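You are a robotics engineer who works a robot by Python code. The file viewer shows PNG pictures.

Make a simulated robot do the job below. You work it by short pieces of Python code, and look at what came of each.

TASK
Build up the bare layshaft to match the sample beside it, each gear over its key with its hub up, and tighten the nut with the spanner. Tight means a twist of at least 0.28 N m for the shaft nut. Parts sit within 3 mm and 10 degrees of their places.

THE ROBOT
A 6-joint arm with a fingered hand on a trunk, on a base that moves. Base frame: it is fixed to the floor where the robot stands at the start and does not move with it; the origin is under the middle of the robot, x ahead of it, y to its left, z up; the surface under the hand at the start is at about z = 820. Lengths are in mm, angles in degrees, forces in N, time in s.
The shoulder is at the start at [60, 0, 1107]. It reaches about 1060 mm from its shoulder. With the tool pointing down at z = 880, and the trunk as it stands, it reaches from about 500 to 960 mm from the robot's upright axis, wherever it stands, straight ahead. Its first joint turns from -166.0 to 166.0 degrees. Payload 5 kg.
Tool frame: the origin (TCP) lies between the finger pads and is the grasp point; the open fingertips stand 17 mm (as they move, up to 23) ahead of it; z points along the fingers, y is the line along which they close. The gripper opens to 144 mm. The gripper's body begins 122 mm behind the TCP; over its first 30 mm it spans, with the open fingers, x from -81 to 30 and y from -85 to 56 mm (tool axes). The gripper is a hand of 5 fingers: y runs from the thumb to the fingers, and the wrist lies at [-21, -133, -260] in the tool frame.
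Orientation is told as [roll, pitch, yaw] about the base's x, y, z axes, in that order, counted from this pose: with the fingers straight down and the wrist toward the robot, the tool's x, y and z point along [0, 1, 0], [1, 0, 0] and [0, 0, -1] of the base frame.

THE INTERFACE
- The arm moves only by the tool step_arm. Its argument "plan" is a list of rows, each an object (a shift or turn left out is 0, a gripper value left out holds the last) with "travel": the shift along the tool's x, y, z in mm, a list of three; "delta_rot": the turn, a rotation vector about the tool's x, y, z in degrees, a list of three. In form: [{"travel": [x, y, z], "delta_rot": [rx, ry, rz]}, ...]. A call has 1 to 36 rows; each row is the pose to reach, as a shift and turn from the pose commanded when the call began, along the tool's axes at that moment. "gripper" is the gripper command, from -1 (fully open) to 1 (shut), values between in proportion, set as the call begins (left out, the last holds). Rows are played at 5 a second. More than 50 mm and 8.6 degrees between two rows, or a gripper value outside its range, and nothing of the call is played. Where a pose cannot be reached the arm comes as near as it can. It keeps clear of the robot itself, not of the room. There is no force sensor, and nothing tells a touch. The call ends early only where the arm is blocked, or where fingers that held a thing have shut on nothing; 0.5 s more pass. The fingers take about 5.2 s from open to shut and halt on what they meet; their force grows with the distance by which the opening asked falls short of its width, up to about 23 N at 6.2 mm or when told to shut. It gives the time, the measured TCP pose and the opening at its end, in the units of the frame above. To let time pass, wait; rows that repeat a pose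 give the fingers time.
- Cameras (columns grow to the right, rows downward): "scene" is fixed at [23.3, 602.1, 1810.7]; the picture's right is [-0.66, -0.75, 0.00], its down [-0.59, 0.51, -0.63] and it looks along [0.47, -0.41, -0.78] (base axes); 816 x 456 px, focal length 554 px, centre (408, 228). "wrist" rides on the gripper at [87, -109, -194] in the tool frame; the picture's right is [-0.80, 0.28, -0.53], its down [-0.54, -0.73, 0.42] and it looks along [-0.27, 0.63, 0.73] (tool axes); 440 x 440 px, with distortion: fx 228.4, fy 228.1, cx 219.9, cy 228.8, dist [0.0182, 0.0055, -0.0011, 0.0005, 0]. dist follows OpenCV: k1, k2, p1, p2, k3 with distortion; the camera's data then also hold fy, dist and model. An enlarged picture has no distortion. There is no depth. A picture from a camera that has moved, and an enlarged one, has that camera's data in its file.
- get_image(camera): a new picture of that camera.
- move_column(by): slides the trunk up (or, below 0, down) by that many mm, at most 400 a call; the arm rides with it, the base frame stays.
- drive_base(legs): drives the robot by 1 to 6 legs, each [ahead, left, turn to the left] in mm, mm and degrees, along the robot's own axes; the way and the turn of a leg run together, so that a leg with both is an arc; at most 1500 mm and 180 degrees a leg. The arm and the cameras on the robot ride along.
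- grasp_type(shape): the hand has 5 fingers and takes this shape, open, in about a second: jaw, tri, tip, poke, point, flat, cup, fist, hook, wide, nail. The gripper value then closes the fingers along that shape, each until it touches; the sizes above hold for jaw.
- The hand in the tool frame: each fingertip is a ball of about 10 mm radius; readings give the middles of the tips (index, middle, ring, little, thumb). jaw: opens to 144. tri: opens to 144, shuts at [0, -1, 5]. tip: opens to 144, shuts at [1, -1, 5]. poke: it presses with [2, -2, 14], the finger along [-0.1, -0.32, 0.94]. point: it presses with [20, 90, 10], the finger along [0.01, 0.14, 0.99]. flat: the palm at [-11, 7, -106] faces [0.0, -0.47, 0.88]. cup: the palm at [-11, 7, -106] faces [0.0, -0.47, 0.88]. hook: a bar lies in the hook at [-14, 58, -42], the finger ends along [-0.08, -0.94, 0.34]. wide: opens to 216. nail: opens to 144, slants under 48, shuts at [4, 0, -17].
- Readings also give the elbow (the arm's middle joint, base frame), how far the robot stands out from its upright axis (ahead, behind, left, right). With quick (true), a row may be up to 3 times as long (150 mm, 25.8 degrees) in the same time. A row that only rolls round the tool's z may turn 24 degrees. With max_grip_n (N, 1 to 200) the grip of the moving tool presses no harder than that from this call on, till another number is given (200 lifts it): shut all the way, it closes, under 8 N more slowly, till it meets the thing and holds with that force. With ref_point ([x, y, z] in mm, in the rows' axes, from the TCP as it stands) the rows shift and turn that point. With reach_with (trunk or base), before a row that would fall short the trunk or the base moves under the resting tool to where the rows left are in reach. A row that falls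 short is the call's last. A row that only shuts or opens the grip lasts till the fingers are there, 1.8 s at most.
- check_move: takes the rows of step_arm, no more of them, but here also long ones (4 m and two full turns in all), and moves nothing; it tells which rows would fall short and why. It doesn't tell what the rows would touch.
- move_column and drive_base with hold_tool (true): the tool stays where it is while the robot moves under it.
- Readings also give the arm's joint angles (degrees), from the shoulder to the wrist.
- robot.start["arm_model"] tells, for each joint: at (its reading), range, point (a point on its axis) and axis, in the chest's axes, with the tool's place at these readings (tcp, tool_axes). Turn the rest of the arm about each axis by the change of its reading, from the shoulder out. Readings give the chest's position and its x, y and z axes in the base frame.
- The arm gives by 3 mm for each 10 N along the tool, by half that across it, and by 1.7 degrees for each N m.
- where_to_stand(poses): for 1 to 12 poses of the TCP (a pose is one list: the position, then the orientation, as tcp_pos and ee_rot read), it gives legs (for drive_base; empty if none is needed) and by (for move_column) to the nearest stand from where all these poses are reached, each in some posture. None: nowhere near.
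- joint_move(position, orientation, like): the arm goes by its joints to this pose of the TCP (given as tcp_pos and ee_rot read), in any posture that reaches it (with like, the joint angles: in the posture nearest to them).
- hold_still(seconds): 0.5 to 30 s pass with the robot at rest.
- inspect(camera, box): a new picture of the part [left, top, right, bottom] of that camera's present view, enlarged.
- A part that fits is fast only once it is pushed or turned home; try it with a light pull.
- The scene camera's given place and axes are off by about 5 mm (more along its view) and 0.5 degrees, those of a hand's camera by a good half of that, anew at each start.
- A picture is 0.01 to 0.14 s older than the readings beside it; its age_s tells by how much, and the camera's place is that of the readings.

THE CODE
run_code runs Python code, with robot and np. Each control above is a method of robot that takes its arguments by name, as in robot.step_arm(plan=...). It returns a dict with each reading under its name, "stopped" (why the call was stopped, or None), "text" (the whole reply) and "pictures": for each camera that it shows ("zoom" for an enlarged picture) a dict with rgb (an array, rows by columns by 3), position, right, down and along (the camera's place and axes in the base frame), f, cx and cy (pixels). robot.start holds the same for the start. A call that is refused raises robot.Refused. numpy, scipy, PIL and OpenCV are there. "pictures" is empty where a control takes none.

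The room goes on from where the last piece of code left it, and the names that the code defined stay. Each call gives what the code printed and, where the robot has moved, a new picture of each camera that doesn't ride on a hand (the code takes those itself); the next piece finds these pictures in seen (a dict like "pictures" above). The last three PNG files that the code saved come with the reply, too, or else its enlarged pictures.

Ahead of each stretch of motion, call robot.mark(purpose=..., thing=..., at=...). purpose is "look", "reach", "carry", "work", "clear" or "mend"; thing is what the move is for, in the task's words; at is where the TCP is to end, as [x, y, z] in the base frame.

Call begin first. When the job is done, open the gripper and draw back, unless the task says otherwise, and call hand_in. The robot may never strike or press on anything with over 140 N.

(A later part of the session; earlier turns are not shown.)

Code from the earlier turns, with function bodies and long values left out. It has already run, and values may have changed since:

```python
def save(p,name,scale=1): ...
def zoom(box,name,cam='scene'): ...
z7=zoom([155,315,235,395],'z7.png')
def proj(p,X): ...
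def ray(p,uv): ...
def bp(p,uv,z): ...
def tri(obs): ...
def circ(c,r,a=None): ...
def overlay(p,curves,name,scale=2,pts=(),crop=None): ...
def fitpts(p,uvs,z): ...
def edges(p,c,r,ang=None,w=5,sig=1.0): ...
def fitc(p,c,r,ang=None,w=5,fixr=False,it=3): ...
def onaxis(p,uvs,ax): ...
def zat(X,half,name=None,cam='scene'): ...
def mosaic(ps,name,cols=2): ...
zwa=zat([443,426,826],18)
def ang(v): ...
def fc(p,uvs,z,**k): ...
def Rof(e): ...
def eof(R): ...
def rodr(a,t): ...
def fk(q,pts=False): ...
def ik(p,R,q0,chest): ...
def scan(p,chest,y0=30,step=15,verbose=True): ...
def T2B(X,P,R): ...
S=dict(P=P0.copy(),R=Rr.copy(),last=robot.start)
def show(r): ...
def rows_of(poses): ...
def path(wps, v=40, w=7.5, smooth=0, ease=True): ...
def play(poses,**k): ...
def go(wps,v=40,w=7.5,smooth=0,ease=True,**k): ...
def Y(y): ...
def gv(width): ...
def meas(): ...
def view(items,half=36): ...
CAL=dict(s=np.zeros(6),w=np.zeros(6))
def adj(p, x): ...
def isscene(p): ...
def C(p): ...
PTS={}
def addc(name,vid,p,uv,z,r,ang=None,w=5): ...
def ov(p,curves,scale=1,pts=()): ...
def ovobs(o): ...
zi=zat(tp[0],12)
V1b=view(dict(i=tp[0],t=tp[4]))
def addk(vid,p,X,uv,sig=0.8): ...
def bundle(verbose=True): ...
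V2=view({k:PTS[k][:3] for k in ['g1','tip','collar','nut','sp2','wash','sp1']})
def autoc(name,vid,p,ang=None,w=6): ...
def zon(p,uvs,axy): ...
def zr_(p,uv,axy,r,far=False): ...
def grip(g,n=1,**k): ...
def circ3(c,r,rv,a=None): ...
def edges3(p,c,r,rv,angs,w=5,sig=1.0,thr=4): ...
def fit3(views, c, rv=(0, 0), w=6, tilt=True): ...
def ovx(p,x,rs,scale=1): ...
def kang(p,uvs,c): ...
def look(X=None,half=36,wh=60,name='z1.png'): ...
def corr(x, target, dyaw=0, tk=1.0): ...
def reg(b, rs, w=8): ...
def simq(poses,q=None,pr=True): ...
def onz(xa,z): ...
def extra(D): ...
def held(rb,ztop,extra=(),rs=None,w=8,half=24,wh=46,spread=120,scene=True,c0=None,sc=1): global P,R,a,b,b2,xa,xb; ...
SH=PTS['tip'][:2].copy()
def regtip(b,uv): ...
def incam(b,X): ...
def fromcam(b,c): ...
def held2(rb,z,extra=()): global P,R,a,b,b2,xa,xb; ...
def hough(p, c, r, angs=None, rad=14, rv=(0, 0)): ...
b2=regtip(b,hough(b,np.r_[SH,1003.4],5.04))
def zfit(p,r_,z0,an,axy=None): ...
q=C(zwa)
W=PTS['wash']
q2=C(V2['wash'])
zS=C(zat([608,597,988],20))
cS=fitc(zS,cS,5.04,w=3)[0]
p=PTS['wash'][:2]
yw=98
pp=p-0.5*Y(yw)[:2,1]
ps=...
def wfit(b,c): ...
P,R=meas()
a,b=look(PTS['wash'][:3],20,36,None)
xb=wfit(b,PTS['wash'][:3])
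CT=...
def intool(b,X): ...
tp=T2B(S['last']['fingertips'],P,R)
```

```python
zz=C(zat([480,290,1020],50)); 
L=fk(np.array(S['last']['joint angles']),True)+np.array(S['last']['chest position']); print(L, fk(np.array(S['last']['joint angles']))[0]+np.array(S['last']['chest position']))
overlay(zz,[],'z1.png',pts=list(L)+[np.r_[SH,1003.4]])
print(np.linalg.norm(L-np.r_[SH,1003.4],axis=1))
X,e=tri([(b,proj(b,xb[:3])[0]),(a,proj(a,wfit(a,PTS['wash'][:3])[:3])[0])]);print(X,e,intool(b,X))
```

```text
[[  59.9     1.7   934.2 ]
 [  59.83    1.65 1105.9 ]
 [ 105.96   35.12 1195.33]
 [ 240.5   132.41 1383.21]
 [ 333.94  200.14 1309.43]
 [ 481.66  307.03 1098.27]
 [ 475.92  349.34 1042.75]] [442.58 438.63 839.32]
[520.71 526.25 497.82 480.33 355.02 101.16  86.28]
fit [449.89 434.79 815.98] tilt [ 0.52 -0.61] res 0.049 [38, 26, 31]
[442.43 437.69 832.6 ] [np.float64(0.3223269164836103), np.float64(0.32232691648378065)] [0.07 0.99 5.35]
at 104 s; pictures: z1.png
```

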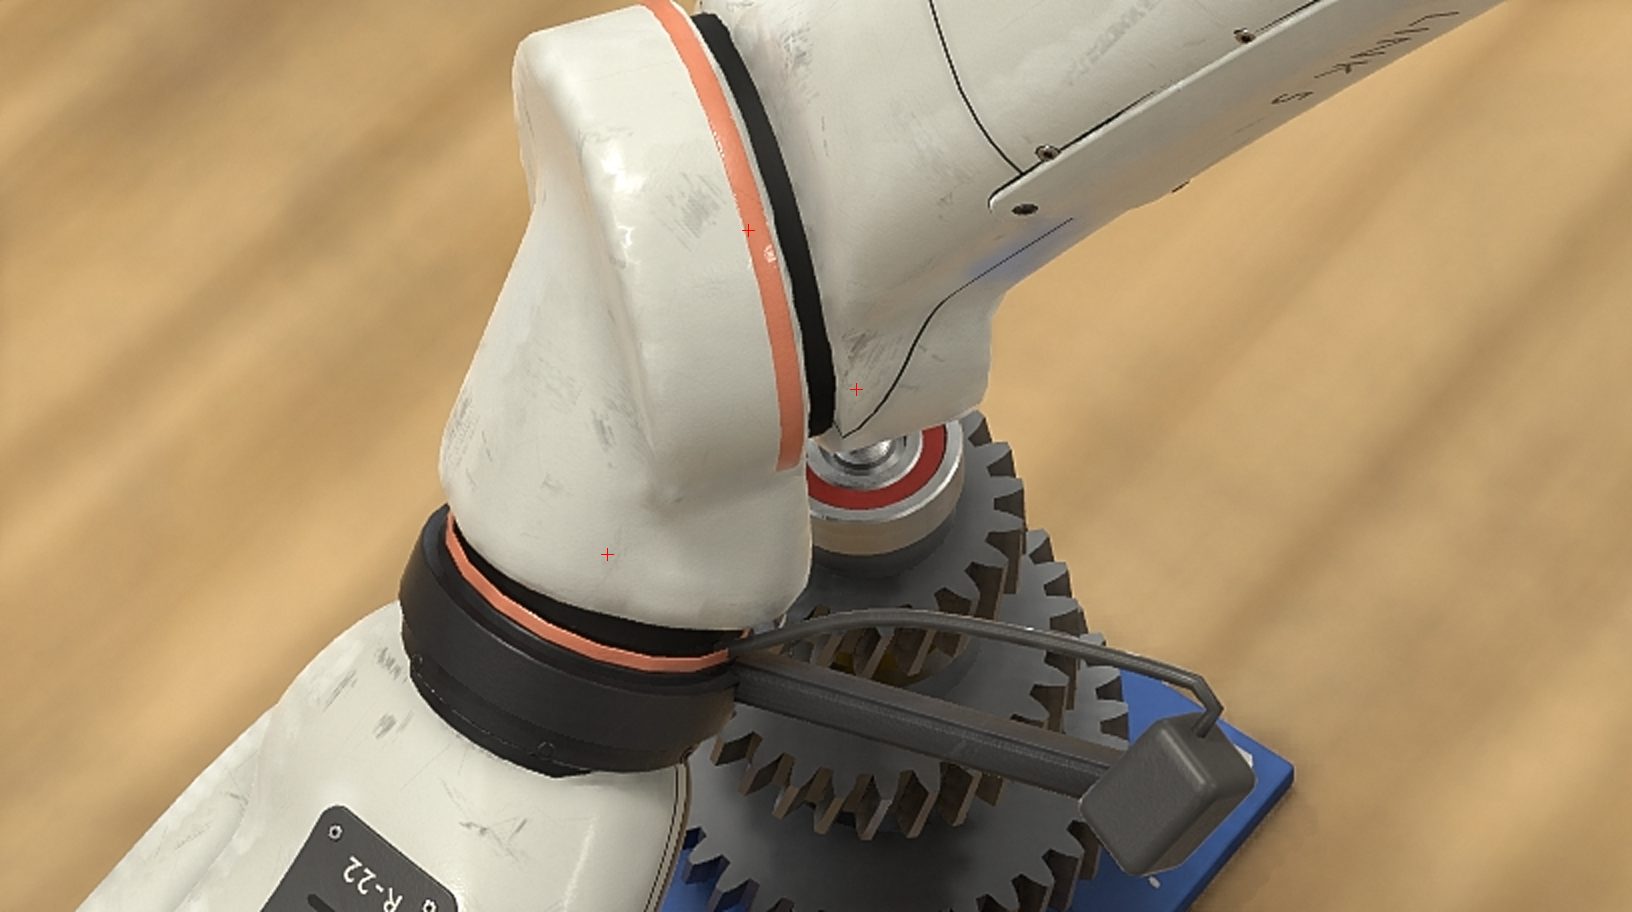

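```python
r=play([(S['P']-[0,0,1.3],S['R'])])
r=grip(1,max_grip_n=8)
P,R=meas(); a,b=look(PTS['wash'][:3],20,36,'z1.png')
xb=wfit(b,np.r_[PTS['wash'][:2],832.6]); print(intool(b,xb))
```

```text
t 104.4 tcp [442.1, 437.3, 838.6] rot [-0.2, -0.6, 98.2] w 40.7 stop None | cmd [441.9 436.7 834.7] [ 0.  0. 98.]
  tips [[12.6, 29.9, 4.7], [-12.0, 28.7, 4.9], [-35.7, -10.2, -78.3], [-51.1, -9.9, -87.8], [0.0, -31.1, 4.1]] q [-35.8, 32.5, 0.0, 106.8, 49.5, 44.2, -122.8] chest [0.1, 1.6, 1105.5]
t 106.3 tcp [445.5, 437.0, 838.6] rot [0.0, -0.3, 97.8] w 22.1 stop None | cmd [441.9 436.7 834.7] [ 0.  0. 98.]
  tips [[12.6, 24.5, 5.7], [-11.5, 18.2, 3.7], [-35.2, -10.1, -84.7], [-51.4, -11.1, -93.5], [-0.3, -21.1, 4.0]] q [-35.8, 32.6, 0.0, 106.6, 49.1, 44.1, -122.0] chest [0.3, 1.4, 1105.4]
fit [439.45 439.17 831.55] tilt [-1.11  0.62] res 0.096 [35, 35, 28]
[4.08 4.2  7.2 ]
at 106 s; pictures: scene, z1.png
```

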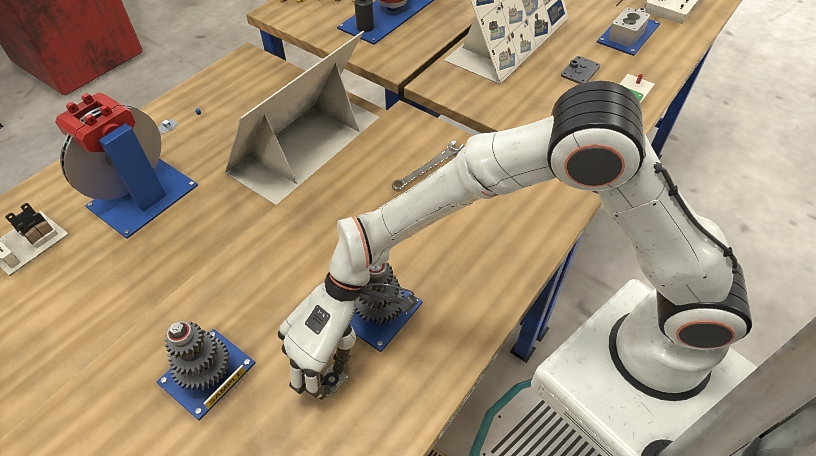

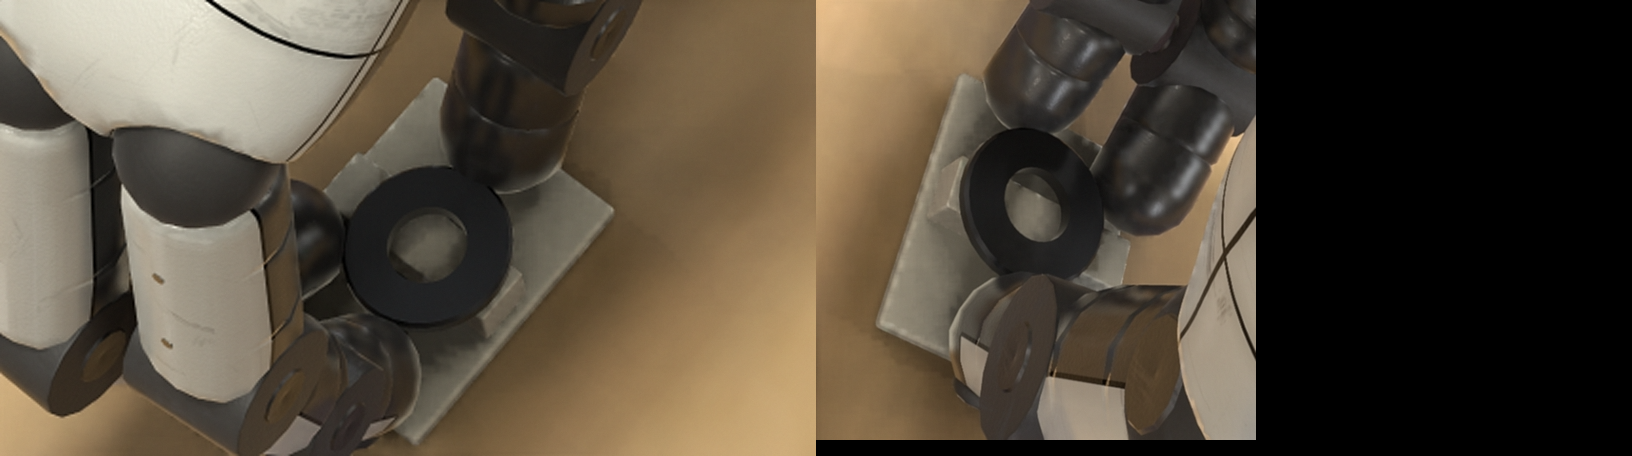

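```python
robot.mark(purpose='carry',thing='washer',at=[float(SH[0]),float(SH[1]),1001])
r=go([(S['P']+[1,0,5],S['R']),(S['P']+[1,0,16],S['R'])],v=[2.5,6])
P,R=meas(); a,b=look(P-[0,0,6],20,36,None)
xb=wfit(b,P+R@np.array([2,1,6.])); print(intool(b,xb))
mosaic([a,ovx(b,xb,[(14,0),(6.55,0),(14,-3)])],'z1.png',2)
```

```text
clock: 108.1
tcp_pos: [444.3, 438.2, 850.9]
ee_rot: [0.0, 0.0, 98.2]
grip_width: 7.2
shape: tri
fingertips: [[11.4, 14.4, 5.9], [-12.5, 14.2, 4.8], [-36.4, -10.1, -79.1], [-51.5, -11.6, -88.0], [0.3, -12.4, 4.0]]
joint angles: [-35.9, 31.3, 0.0, 106.4, 46.5, 45.1, -119.8]
elbow: [234.1, 129.1, 1388.6]
joints allow a turn about the tool's z of: [50.0, -70.0]
trunk travel left (down, up): [-516.0, 74.0]
robot x, y, heading: [-2.1, -0.1, -0.1]
stands out: [546.0, 319.0, 511.0, 319.0]
chest position: [1.6, 2.0, 1106.4]
chest axes: [[1.0, 0.0, -0.0009], [0.0, 1.0, -0.0015], [0.0009, 0.0015, 1.0]]
stopped in row 5: the held thing left the tool; the commanded pose is now the measured one
t 108.1 tcp [444.3, 438.2, 850.9] rot [0.0, 0.0, 98.2] w 7.2 stop stopped in row 5: the held thing left the tool; the commanded pose is now the measured one | cmd [442.9 436.7 850.7] [ 0.  0. 98.]
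  tips [[11.4, 14.4, 5.9], [-12.5, 14.2, 4.8], [-36.4, -10.1, -79.1], [-51.5, -11.6, -88.0], [0.3, -12.4, 4.0]] q [-35.9, 31.3, 0.0, 106.4, 46.5, 45.1, -119.8] chest [1.6, 2.0, 1106.4]
fit [441.82 436.92 842.56] tilt [5.62 8.39] res 0.042 [11, 1, 4]
[2.88 0.44 8.13]
at 108 s; pictures: scene, z1.png
```

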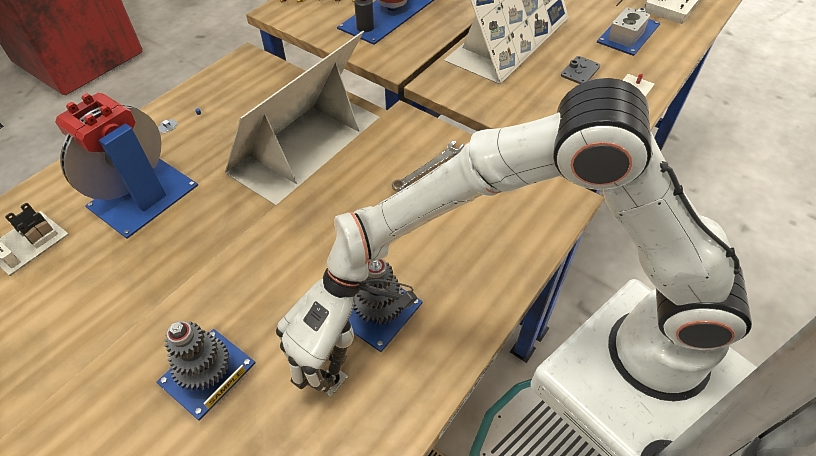

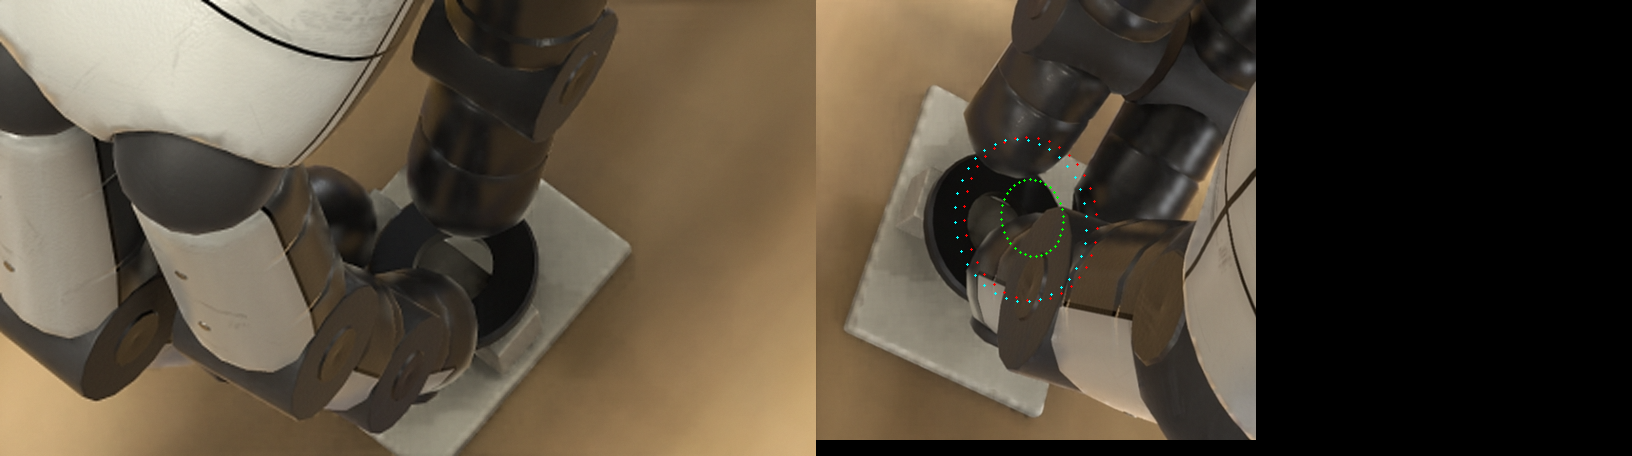

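```python
def resync():
    S['P'],S['R']=meas()
resync()
robot.mark(purpose='mend',thing='washer',at=[440,438,822])
r=go([([441,438,862],Y(100))],v=12,gripper=gv(40))
r=robot.grasp_type(shape='nail');S['last']=r;show(r)
r=go([([440.5,438,845],Y(101))],v=1.0,gripper=gv(40))
P,R=meas(); a,b=look(P+[0,0,8],30,50,None)
tp=T2B(S['last']['fingertips'],P,R)
mosaic([ov(q,[],2,pts=tp) for q in (a,b)],'z1.png',1)
```

```text
t 109.1 tcp [440.0, 434.7, 861.1] rot [0.1, 0.1, 99.9] w 38.6 stop None | cmd [441. 438. 862.] [  0.   0. 100.]
  tips [[12.3, 30.6, 6.1], [-11.5, 29.6, 4.8], [-36.4, -10.1, -79.1], [-51.5, -11.6, -88.0], [-0.4, -31.1, 3.9]] q [-35.8, 30.2, 0.0, 106.2, 44.0, 47.3, -119.8] chest [1.5, 1.9, 1106.4]
t 110.0 tcp [440.1, 434.7, 860.8] rot [0.1, 0.2, 99.9] w 131.9 stop None | cmd [441. 438. 862.] [  0.   0. 100.]
  tips [[1.3, 79.7, 3.5], [-11.9, -4.8, -63.3], [-36.4, -10.1, -79.1], [-51.5, -11.6, -88.0], [-0.2, -80.5, 2.9]] q [-35.8, 30.2, 0.0, 106.1, 43.9, 47.3, -119.7] chest [1.6, 2.0, 1106.4]
t 115.8 tcp [441.5, 437.7, 845.1] rot [0.0, -0.2, 100.9] w 40.0 stop None | cmd [440.5 438.  845. ] [  0.   0. 101.]
  tips [[3.3, 29.9, -15.7], [-11.9, -4.8, -66.4], [-36.4, -10.1, -79.1], [-51.5, -11.6, -88.0], [1.4, -31.9, -17.4]] q [-35.9, 32.2, 0.0, 105.8, 45.9, 46.7, -122.7] chest [1.6, 2.0, 1106.4]
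at 116 s; pictures: scene, z1.png
```

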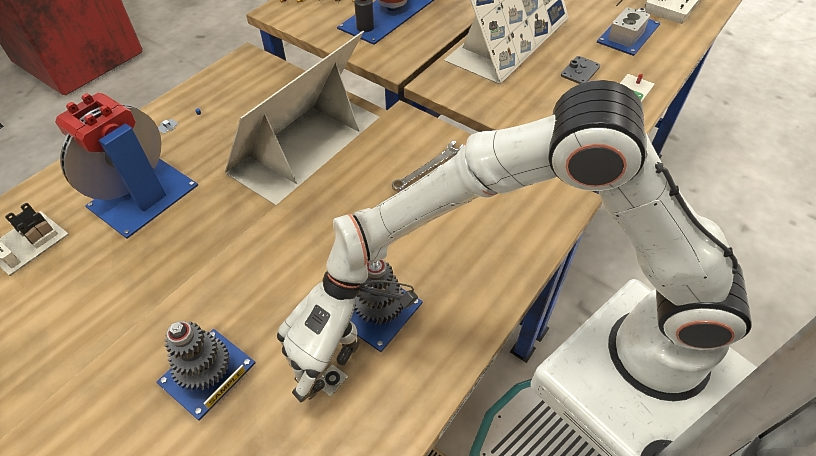

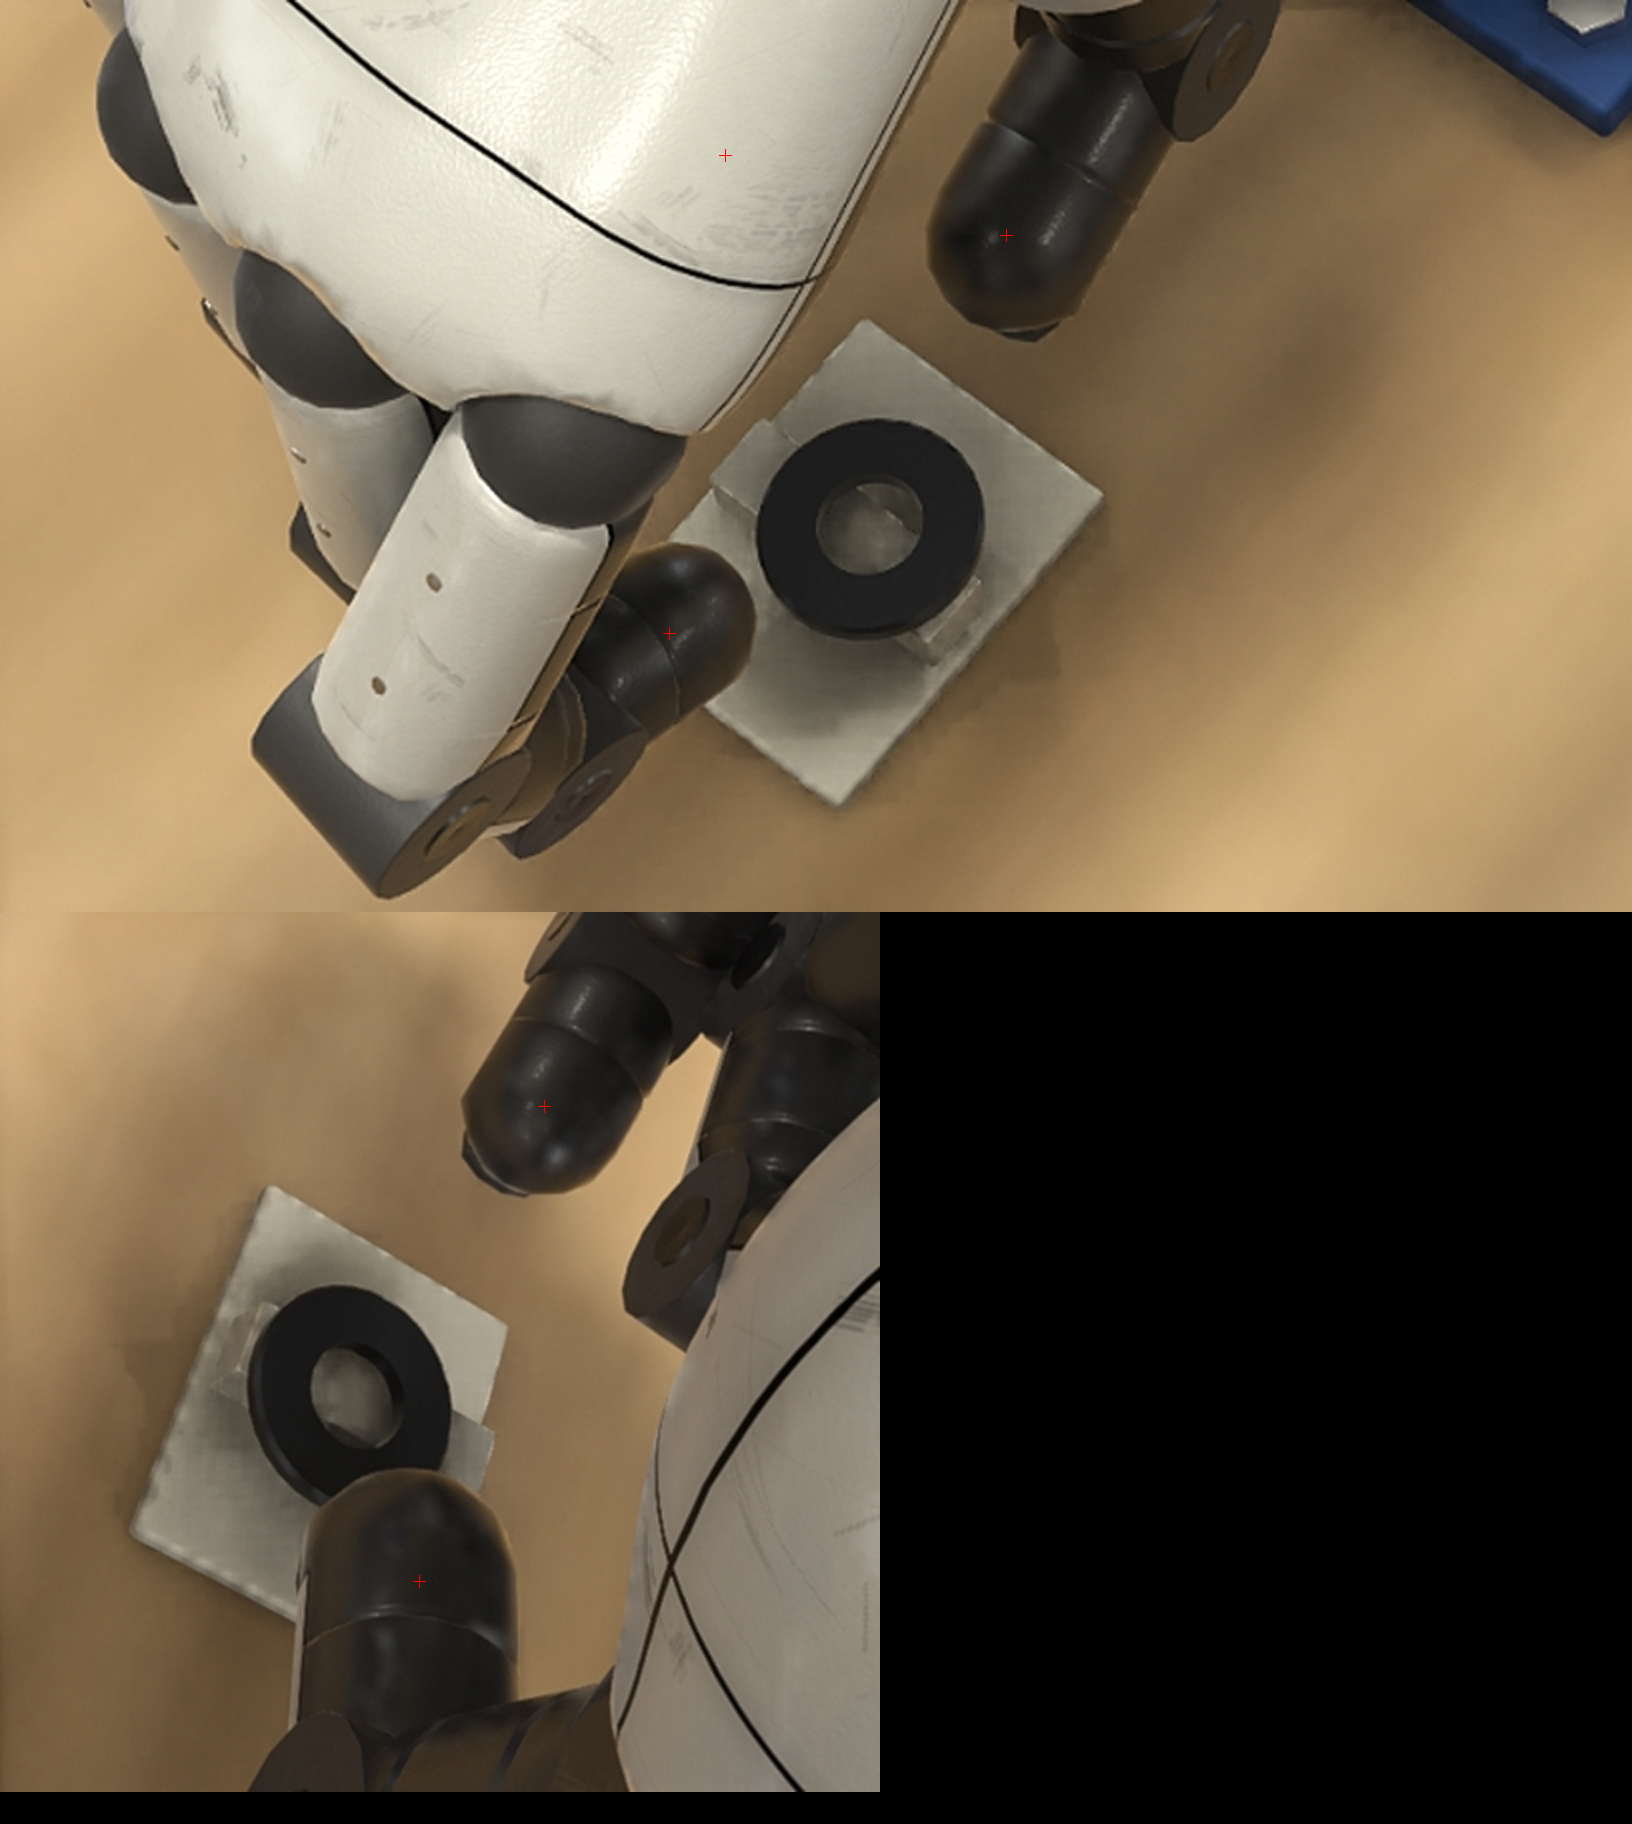

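```python
def planeT(p,uv,x0,P,R):
    o,d=ray(p,uv);o=R.T@(o-P);d=R.T@d;return o+d*(x0-o[0])/d[0]
for u in [(464,1135),(464,1157),(490,1184),(525,1196)]: print('index nail',planeT(b,(u[0]/2,(u[1]-912)/2),3.3,P,R))
print('index ball',planeT(b,(544/2,(1113-912)/2),3.3,P,R),'pad seam',planeT(b,(578/2,(1060-912)/2),3.8,P,R))
for u in [(1000,330),(1032,340),(1058,323)]: print('thumb nail',planeT(a,(u[0]/2,u[1]/2),1.4,P,R))
print('thumb ball',planeT(a,(1012/2,245/2),1.4,P,R),'IP',planeT(a,(1222/2,62/2),12,P,R))
print('index ball',planeT(a,(678/2,620/2),3.3,P,R),'DIP',planeT(a,(585/2,792/2),16,P,R))
xw=wfit(b,bp(b,(178,242),832.6)); ca=fitc(a,bp(a,(435,262),832.6),6.55,w=3)[0]; print(ca, tri([(b,proj(b,xw[:3])[0]),(a,proj(a,ca)[0])]))
Vn=view(dict(i=list(tp[0])+[24]))
def bright(p,g=0.5): return (255*(np.asarray(p['rgb'] if isinstance(p,dict) else p)/255.)**g).astype(np.uint8)
zt2=zat(tp[4]-[0,9,0],14)
mosaic([bright(zt2),bright(Vn['i']),bright(zi),bright(V1b['t'])],'z1.png')
```

```text
index nail [ 3.3  34.7   4.55]
index nail [ 3.3  30.07  2.26]
index nail [ 3.3  21.53 -7.79]
index nail [  3.3   15.51 -17.96]
index ball [  3.3   28.76 -16.14] pad seam [  3.8   34.05 -21.68]
thumb nail [  1.4  -27.93   2.45]
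thumb nail [  1.4  -32.39  12.92]
thumb nail [  1.4  -36.87  15.66]
thumb ball [  1.4  -32.45 -13.84] IP [ 12.   -61.24 -30.21]
index ball [  3.3   28.29 -16.59] DIP [ 16.    53.99 -34.04]
fit [441.17 438.67 828.34] tilt [-0.12  0.37] res 0.078 [37, 34, 30]
[439.99 435.38 832.6 ] (array([439.58, 435.54, 833.48]), [np.float64(0.03872443215040048), np.float64(0.0387244321504996)])
at 116 s; pictures: z1.png
```

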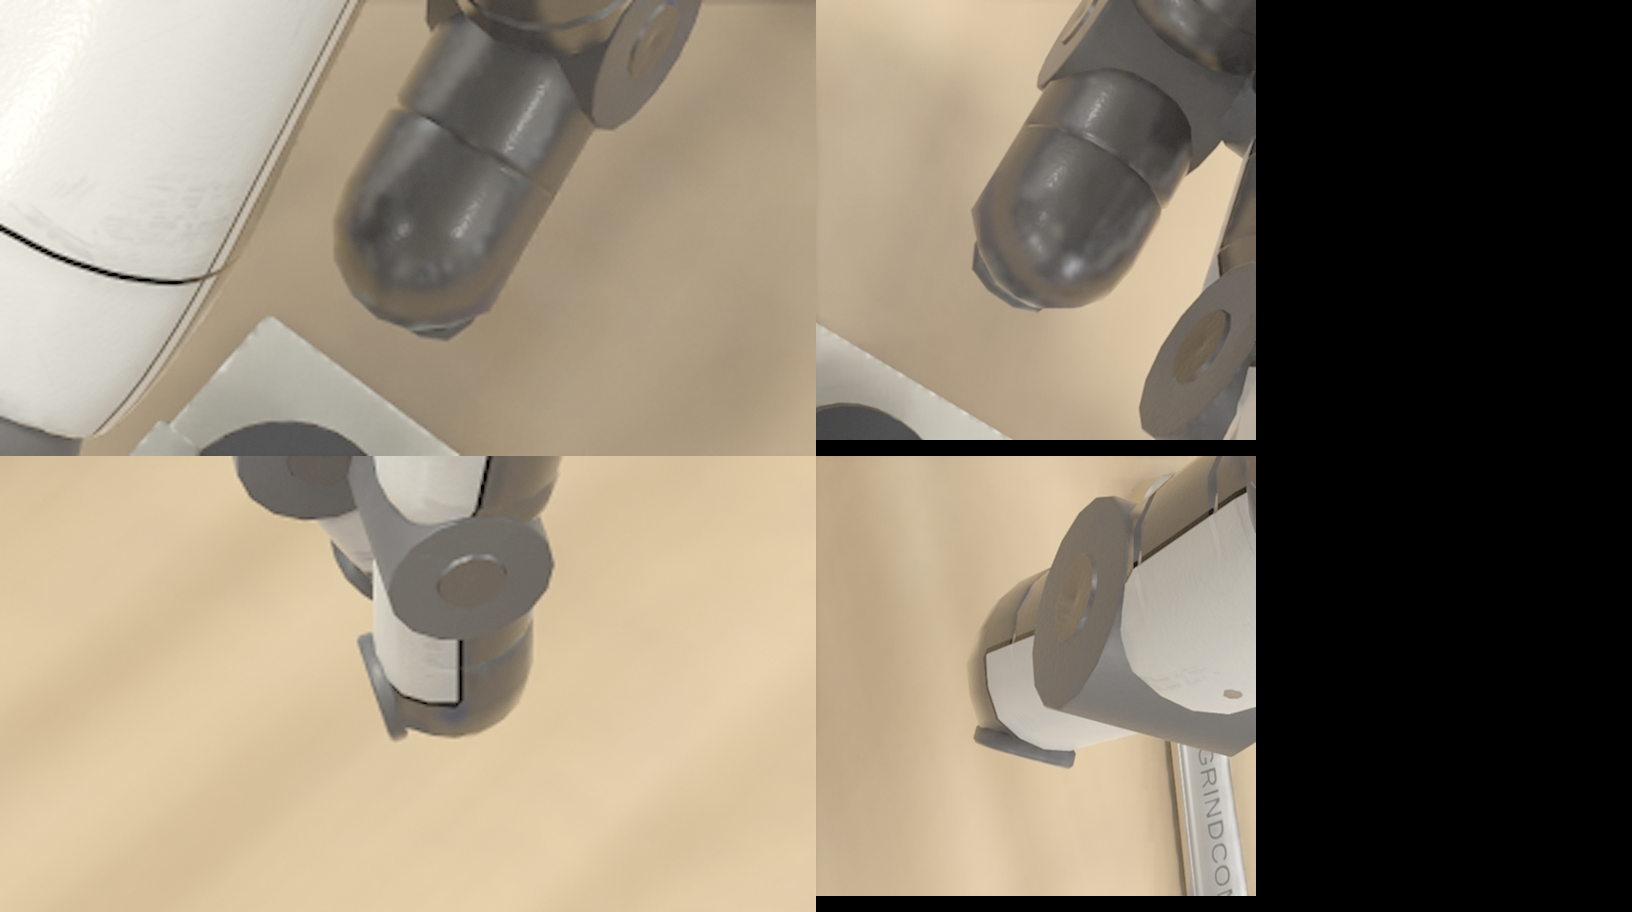

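```python
WP=np.array([439.7,435.5,833.1]); yw=76; Rp=Y(yw); tg=WP-Rp@np.array([2.8,-0.5,0])
ps=path([(np.r_[tg[:2],836],Rp),(np.r_[tg[:2],819.5],Rp)],v=[6,7]);simq(ps)
r=play(ps)
def wmeas(c):
    global a,b,P,R
    P,R=meas(); a,b=look(c,20,36,None)
    ca=fitc(a,bp(a,hough(a,c,6.55,rad=20),c[2]),6.55,w=3)[0]; cb=fitc(b,bp(b,hough(b,c,6.55,rad=20),c[2]),6.55,w=3)[0]
    X,e=tri([(b,proj(b,cb)[0]),(a,proj(a,ca)[0])]); print('washer',X,np.round(e,2),'tool',intool(b,X),'at known z',intool(b,cb),R.T@(ca-P))
    tp=T2B(S['last']['fingertips'],P,R)
    mosaic([bright(ov(q,[circ(X,14,np.arange(0,360,20))],pts=tp),0.6) for q in (a,b)],'z1.png',2); return X
X=wmeas(WP)
```

```text
n 7 err 0.0 maxstep [1. 2. 0. 3. 7. 6. 3.] min [ -39.   28.    0.  106.   46.   25. -123.] max [ -36.   32.    0.  116.   74.   47. -113.] end [ -39.   30.    0.  116.   74.   25. -117.]
t 117.5 tcp [442.9, 433.2, 818.7] rot [0.1, -0.1, 75.7] w 40.0 stop None | cmd [442.5 435.3 819.5] [ 0.  0. 76.]
  tips [[3.3, 29.9, -15.7], [-11.9, -4.8, -66.4], [-36.4, -10.1, -79.1], [-51.5, -11.6, -88.0], [1.4, -31.9, -17.4]] q [-38.8, 29.6, 0.0, 115.6, 74.6, 25.0, -117.4] chest [1.5, 2.0, 1106.4]
washer [439.93 435.55 833.41] [0.26 0.26] tool [  4.04   0.49 -14.54] at known z [  3.61   0.75 -14.23] [  3.62   1.56 -14.39]
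at 118 s; pictures: scene, z1.png
```

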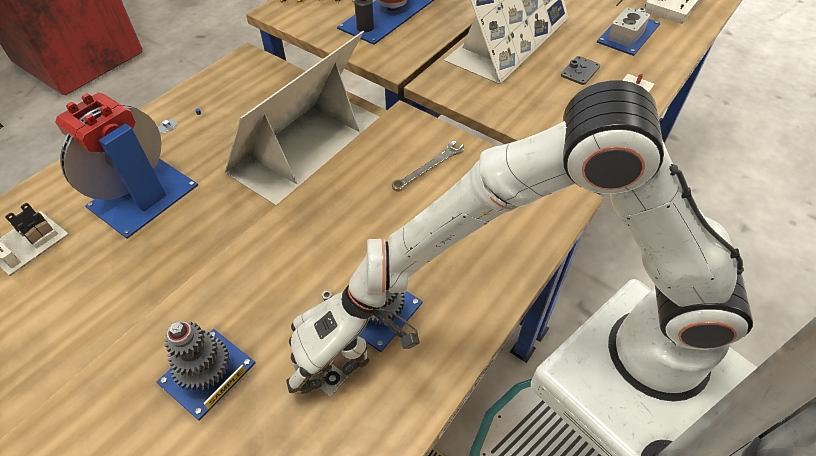

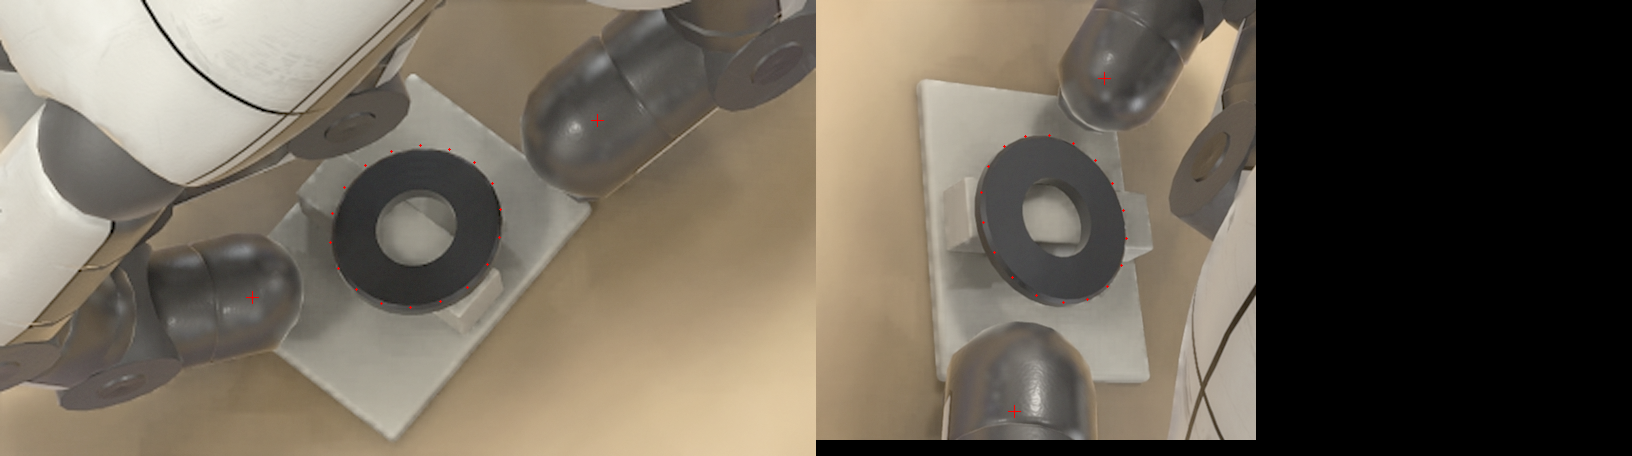

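```python
r=play([(S['P']+S['R']@np.array([1.0,1.2,1.5]),S['R'])])
r=grip(1,max_grip_n=6)
X=wmeas(WP)
```

```text
t 118.1 tcp [441.8, 435.9, 817.4] rot [0.1, -0.1, 75.7] w 40.0 stop None | cmd [441.9 436.7 818. ] [ 0.  0. 76.]
  tips [[3.3, 29.9, -15.7], [-11.9, -4.8, -66.4], [-36.4, -10.1, -79.1], [-51.5, -11.6, -88.0], [1.4, -31.9, -17.4]] q [-39.0, 29.8, 0.0, 115.6, 75.2, 24.9, -117.9] chest [1.5, 2.0, 1106.4]
t 119.8 tcp [441.7, 435.9, 817.3] rot [0.1, -0.1, 75.7] w 21.0 stop None | cmd [441.9 436.7 818. ] [ 0.  0. 76.]
  tips [[4.5, 18.7, -15.7], [-11.4, -7.1, -76.7], [-34.9, -10.4, -85.6], [-51.3, -9.9, -94.0], [3.7, -24.8, -18.3]] q [-39.0, 29.8, 0.0, 115.6, 75.3, 24.9, -117.9] chest [1.5, 2.0, 1106.4]
washer [438.79 434.04 833.73] [0.03 0.03] tool [  2.83  -1.92 -16.22] at known z [  2.49  -1.53 -15.59] [  2.13  -2.53 -15.8 ]
at 120 s; pictures: scene, z1.png
```

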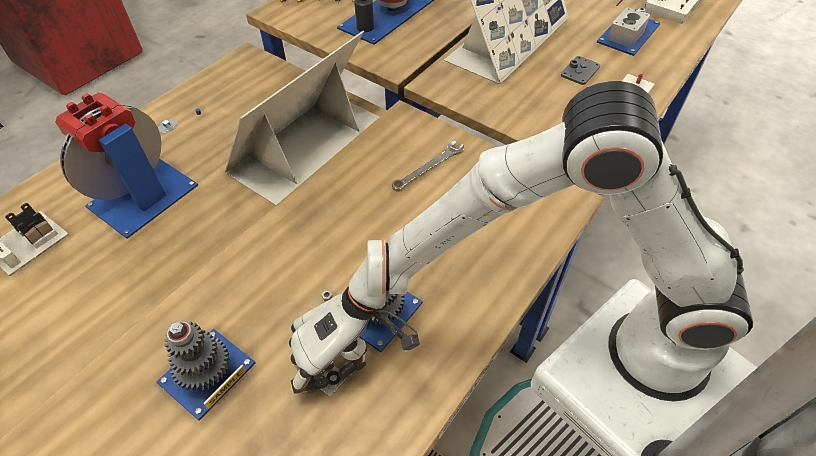

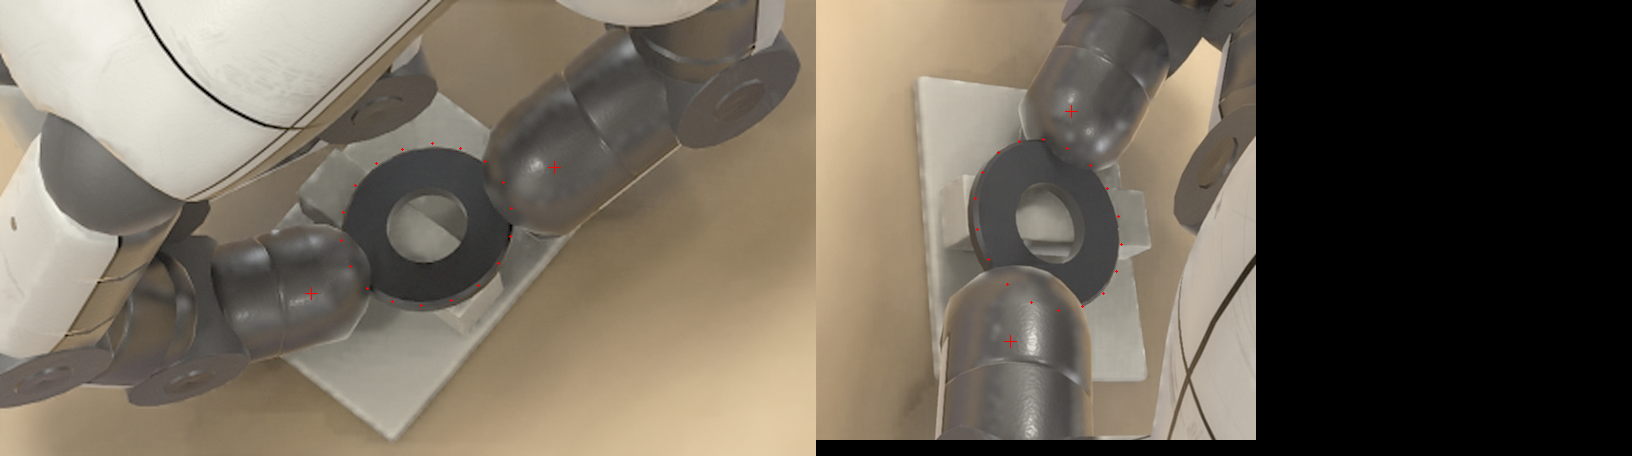

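```python
robot.mark(purpose='carry',thing='washer',at=[float(SH[0]),float(SH[1]),985])
r=go([(S['P']+[0,0,16],S['R'])],v=6)
P,R=meas(); X=wmeas(P+R@np.array([2.8,-1.9,-16.]))
xb=wfit(b,X)
```

```text
t 121.0 tcp [441.5, 435.4, 834.4] rot [0.1, -0.1, 75.7] w 20.7 stop None | cmd [441.9 436.7 834. ] [ 0.  0. 76.]
  tips [[4.5, 18.7, -15.7], [-12.0, -2.9, -83.8], [-34.9, -7.4, -93.1], [-51.5, -8.7, -100.0], [3.7, -24.8, -18.3]] q [-39.0, 27.7, 0.0, 115.8, 70.6, 25.3, -113.0] chest [1.4, 1.9, 1106.4]
washer [439.94 433.97 848.15] [0.33 0.33] tool [  2.76  -1.48 -15.33] at known z [  3.48  -2.78 -17.58] [  2.59  -1.57 -16.  ]
fit [441.28 434.69 846.37] tilt [1.82 1.48] res 0.051 [29, 35, 22]
at 121 s; pictures: scene, z1.png
```

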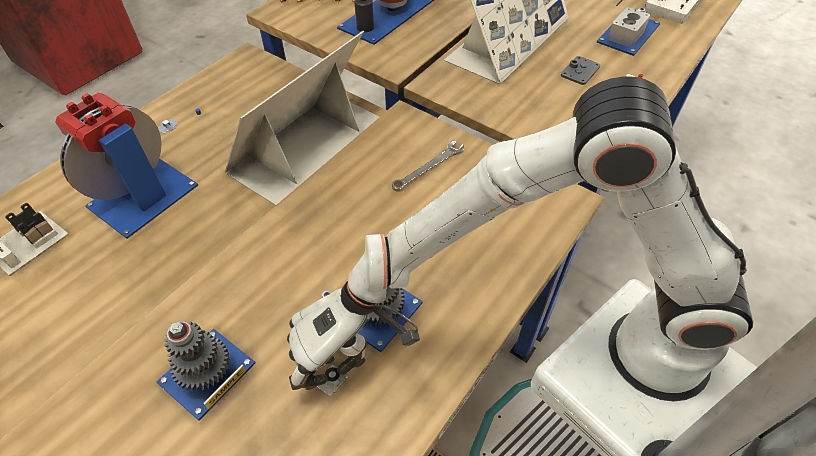

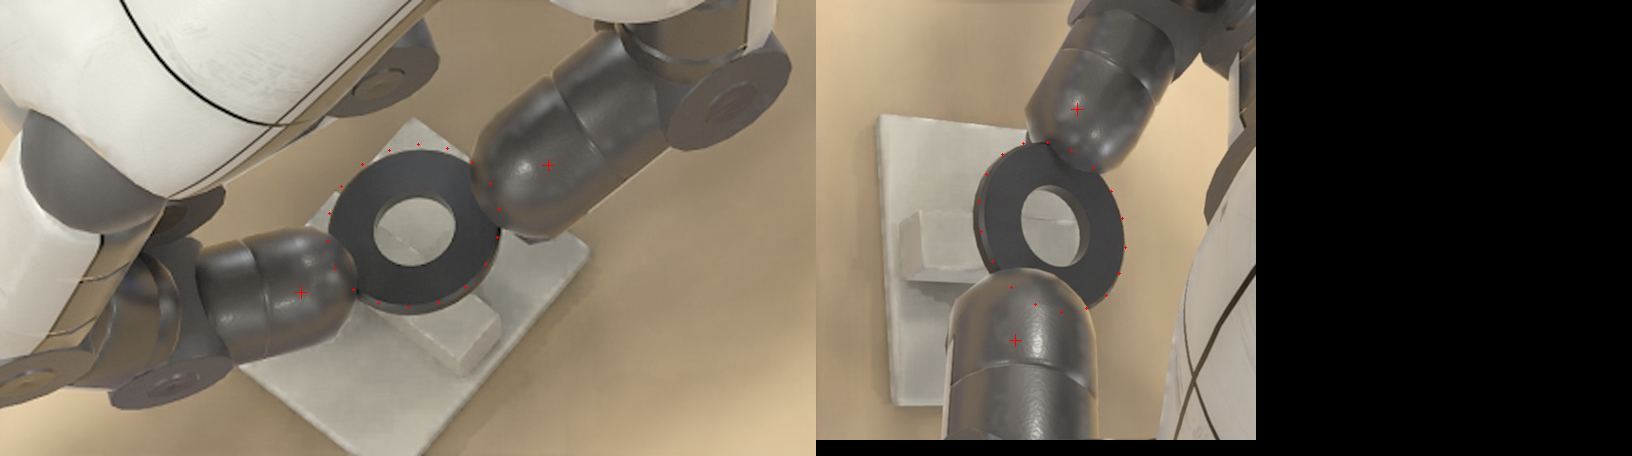

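```python
off=np.array([2.8,-1.5,-15.4]);Rp=Y(68);tg=np.r_[SH,1011]-Rp@off
ps=path([(np.r_[S['P'][:2],900],Y(75)),(np.r_[S['P'][:2]+[14,-42],1016],Y(72)),(np.r_[tg[:2],1022],Rp),(tg,Rp)],v=[28,34,30,10],smooth=1.8);simq(ps)
r=play(ps)
def wheld(z):
    global a,b,b2,P,R
    P,R=meas(); a,b=look(np.r_[SH,z-6],18,34,None); c=P+R@off
    az=ang(b['position'][:2]-SH)
    cb=bp(b,hough(b,np.r_[SH,974.75],20,np.arange(az-75,az+25,4)),974.75); cb=fitc(b,cb,20,np.arange(az-75,az+25,4),w=3,fixr=True)[0]
    b2=dict(b);b2['position']=b['position']-(cb-np.r_[SH,974.75]);print('reg',b2['position']-b['position'])
    ca=fitc(a,bp(a,hough(a,c,6.55,rad=20),c[2]),6.55,w=3)[0]; cb=fitc(b2,bp(b2,hough(b2,c,6.55,rad=20),c[2]),6.55,w=3)[0]
    X,e=tri([(b2,proj(b2,cb)[0]),(a,proj(a,ca)[0])]); print('washer',X,X[:2]-SH,np.round(e,2),'tool',intool(b2,X))
    mosaic([bright(ov(q,[circ(X,6.55,np.arange(0,360,20)),circ(np.r_[SH,1003.4],5.04,np.arange(0,360,20)),circ(np.r_[SH,974.75],20,np.arange(0,360,10))],2),0.6) for q in (a,b2)],'z1.png',1); return X
X=wheld(1011)
```

```text
n 15 err 0.0 maxstep [4. 4. 0. 1. 8. 4. 8.] min [ -39.    4.    0.  114.   30.   25. -113.] max [-19.  28.   0. 119.  71.  48. -77.] end [-19.   5.   0. 119.  34.  45. -93.]
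t 124.3 tcp [499.5, 273.5, 995.8] rot [0.0, 0.2, 68.0] w 20.7 stop None | cmd [500.5 275.9 995.6] [ 0.  0. 68.]
  tips [[4.5, 18.7, -15.7], [-12.0, -2.9, -83.8], [-34.9, -7.4, -93.1], [-51.5, -8.7, -100.0], [3.7, -24.8, -18.3]] q [-19.2, 5.3, 0.0, 118.9, 33.9, 45.4, -92.8] chest [1.7, 2.3, 1106.7]
reg [0.3  1.34 0.  ]
washer [ 495.89  273.67 1009.74] [-1.42 -1.93] [0.03 0.03] tool [  3.55  -2.5  -14.63]
at 124 s; pictures: scene, z1.png
```

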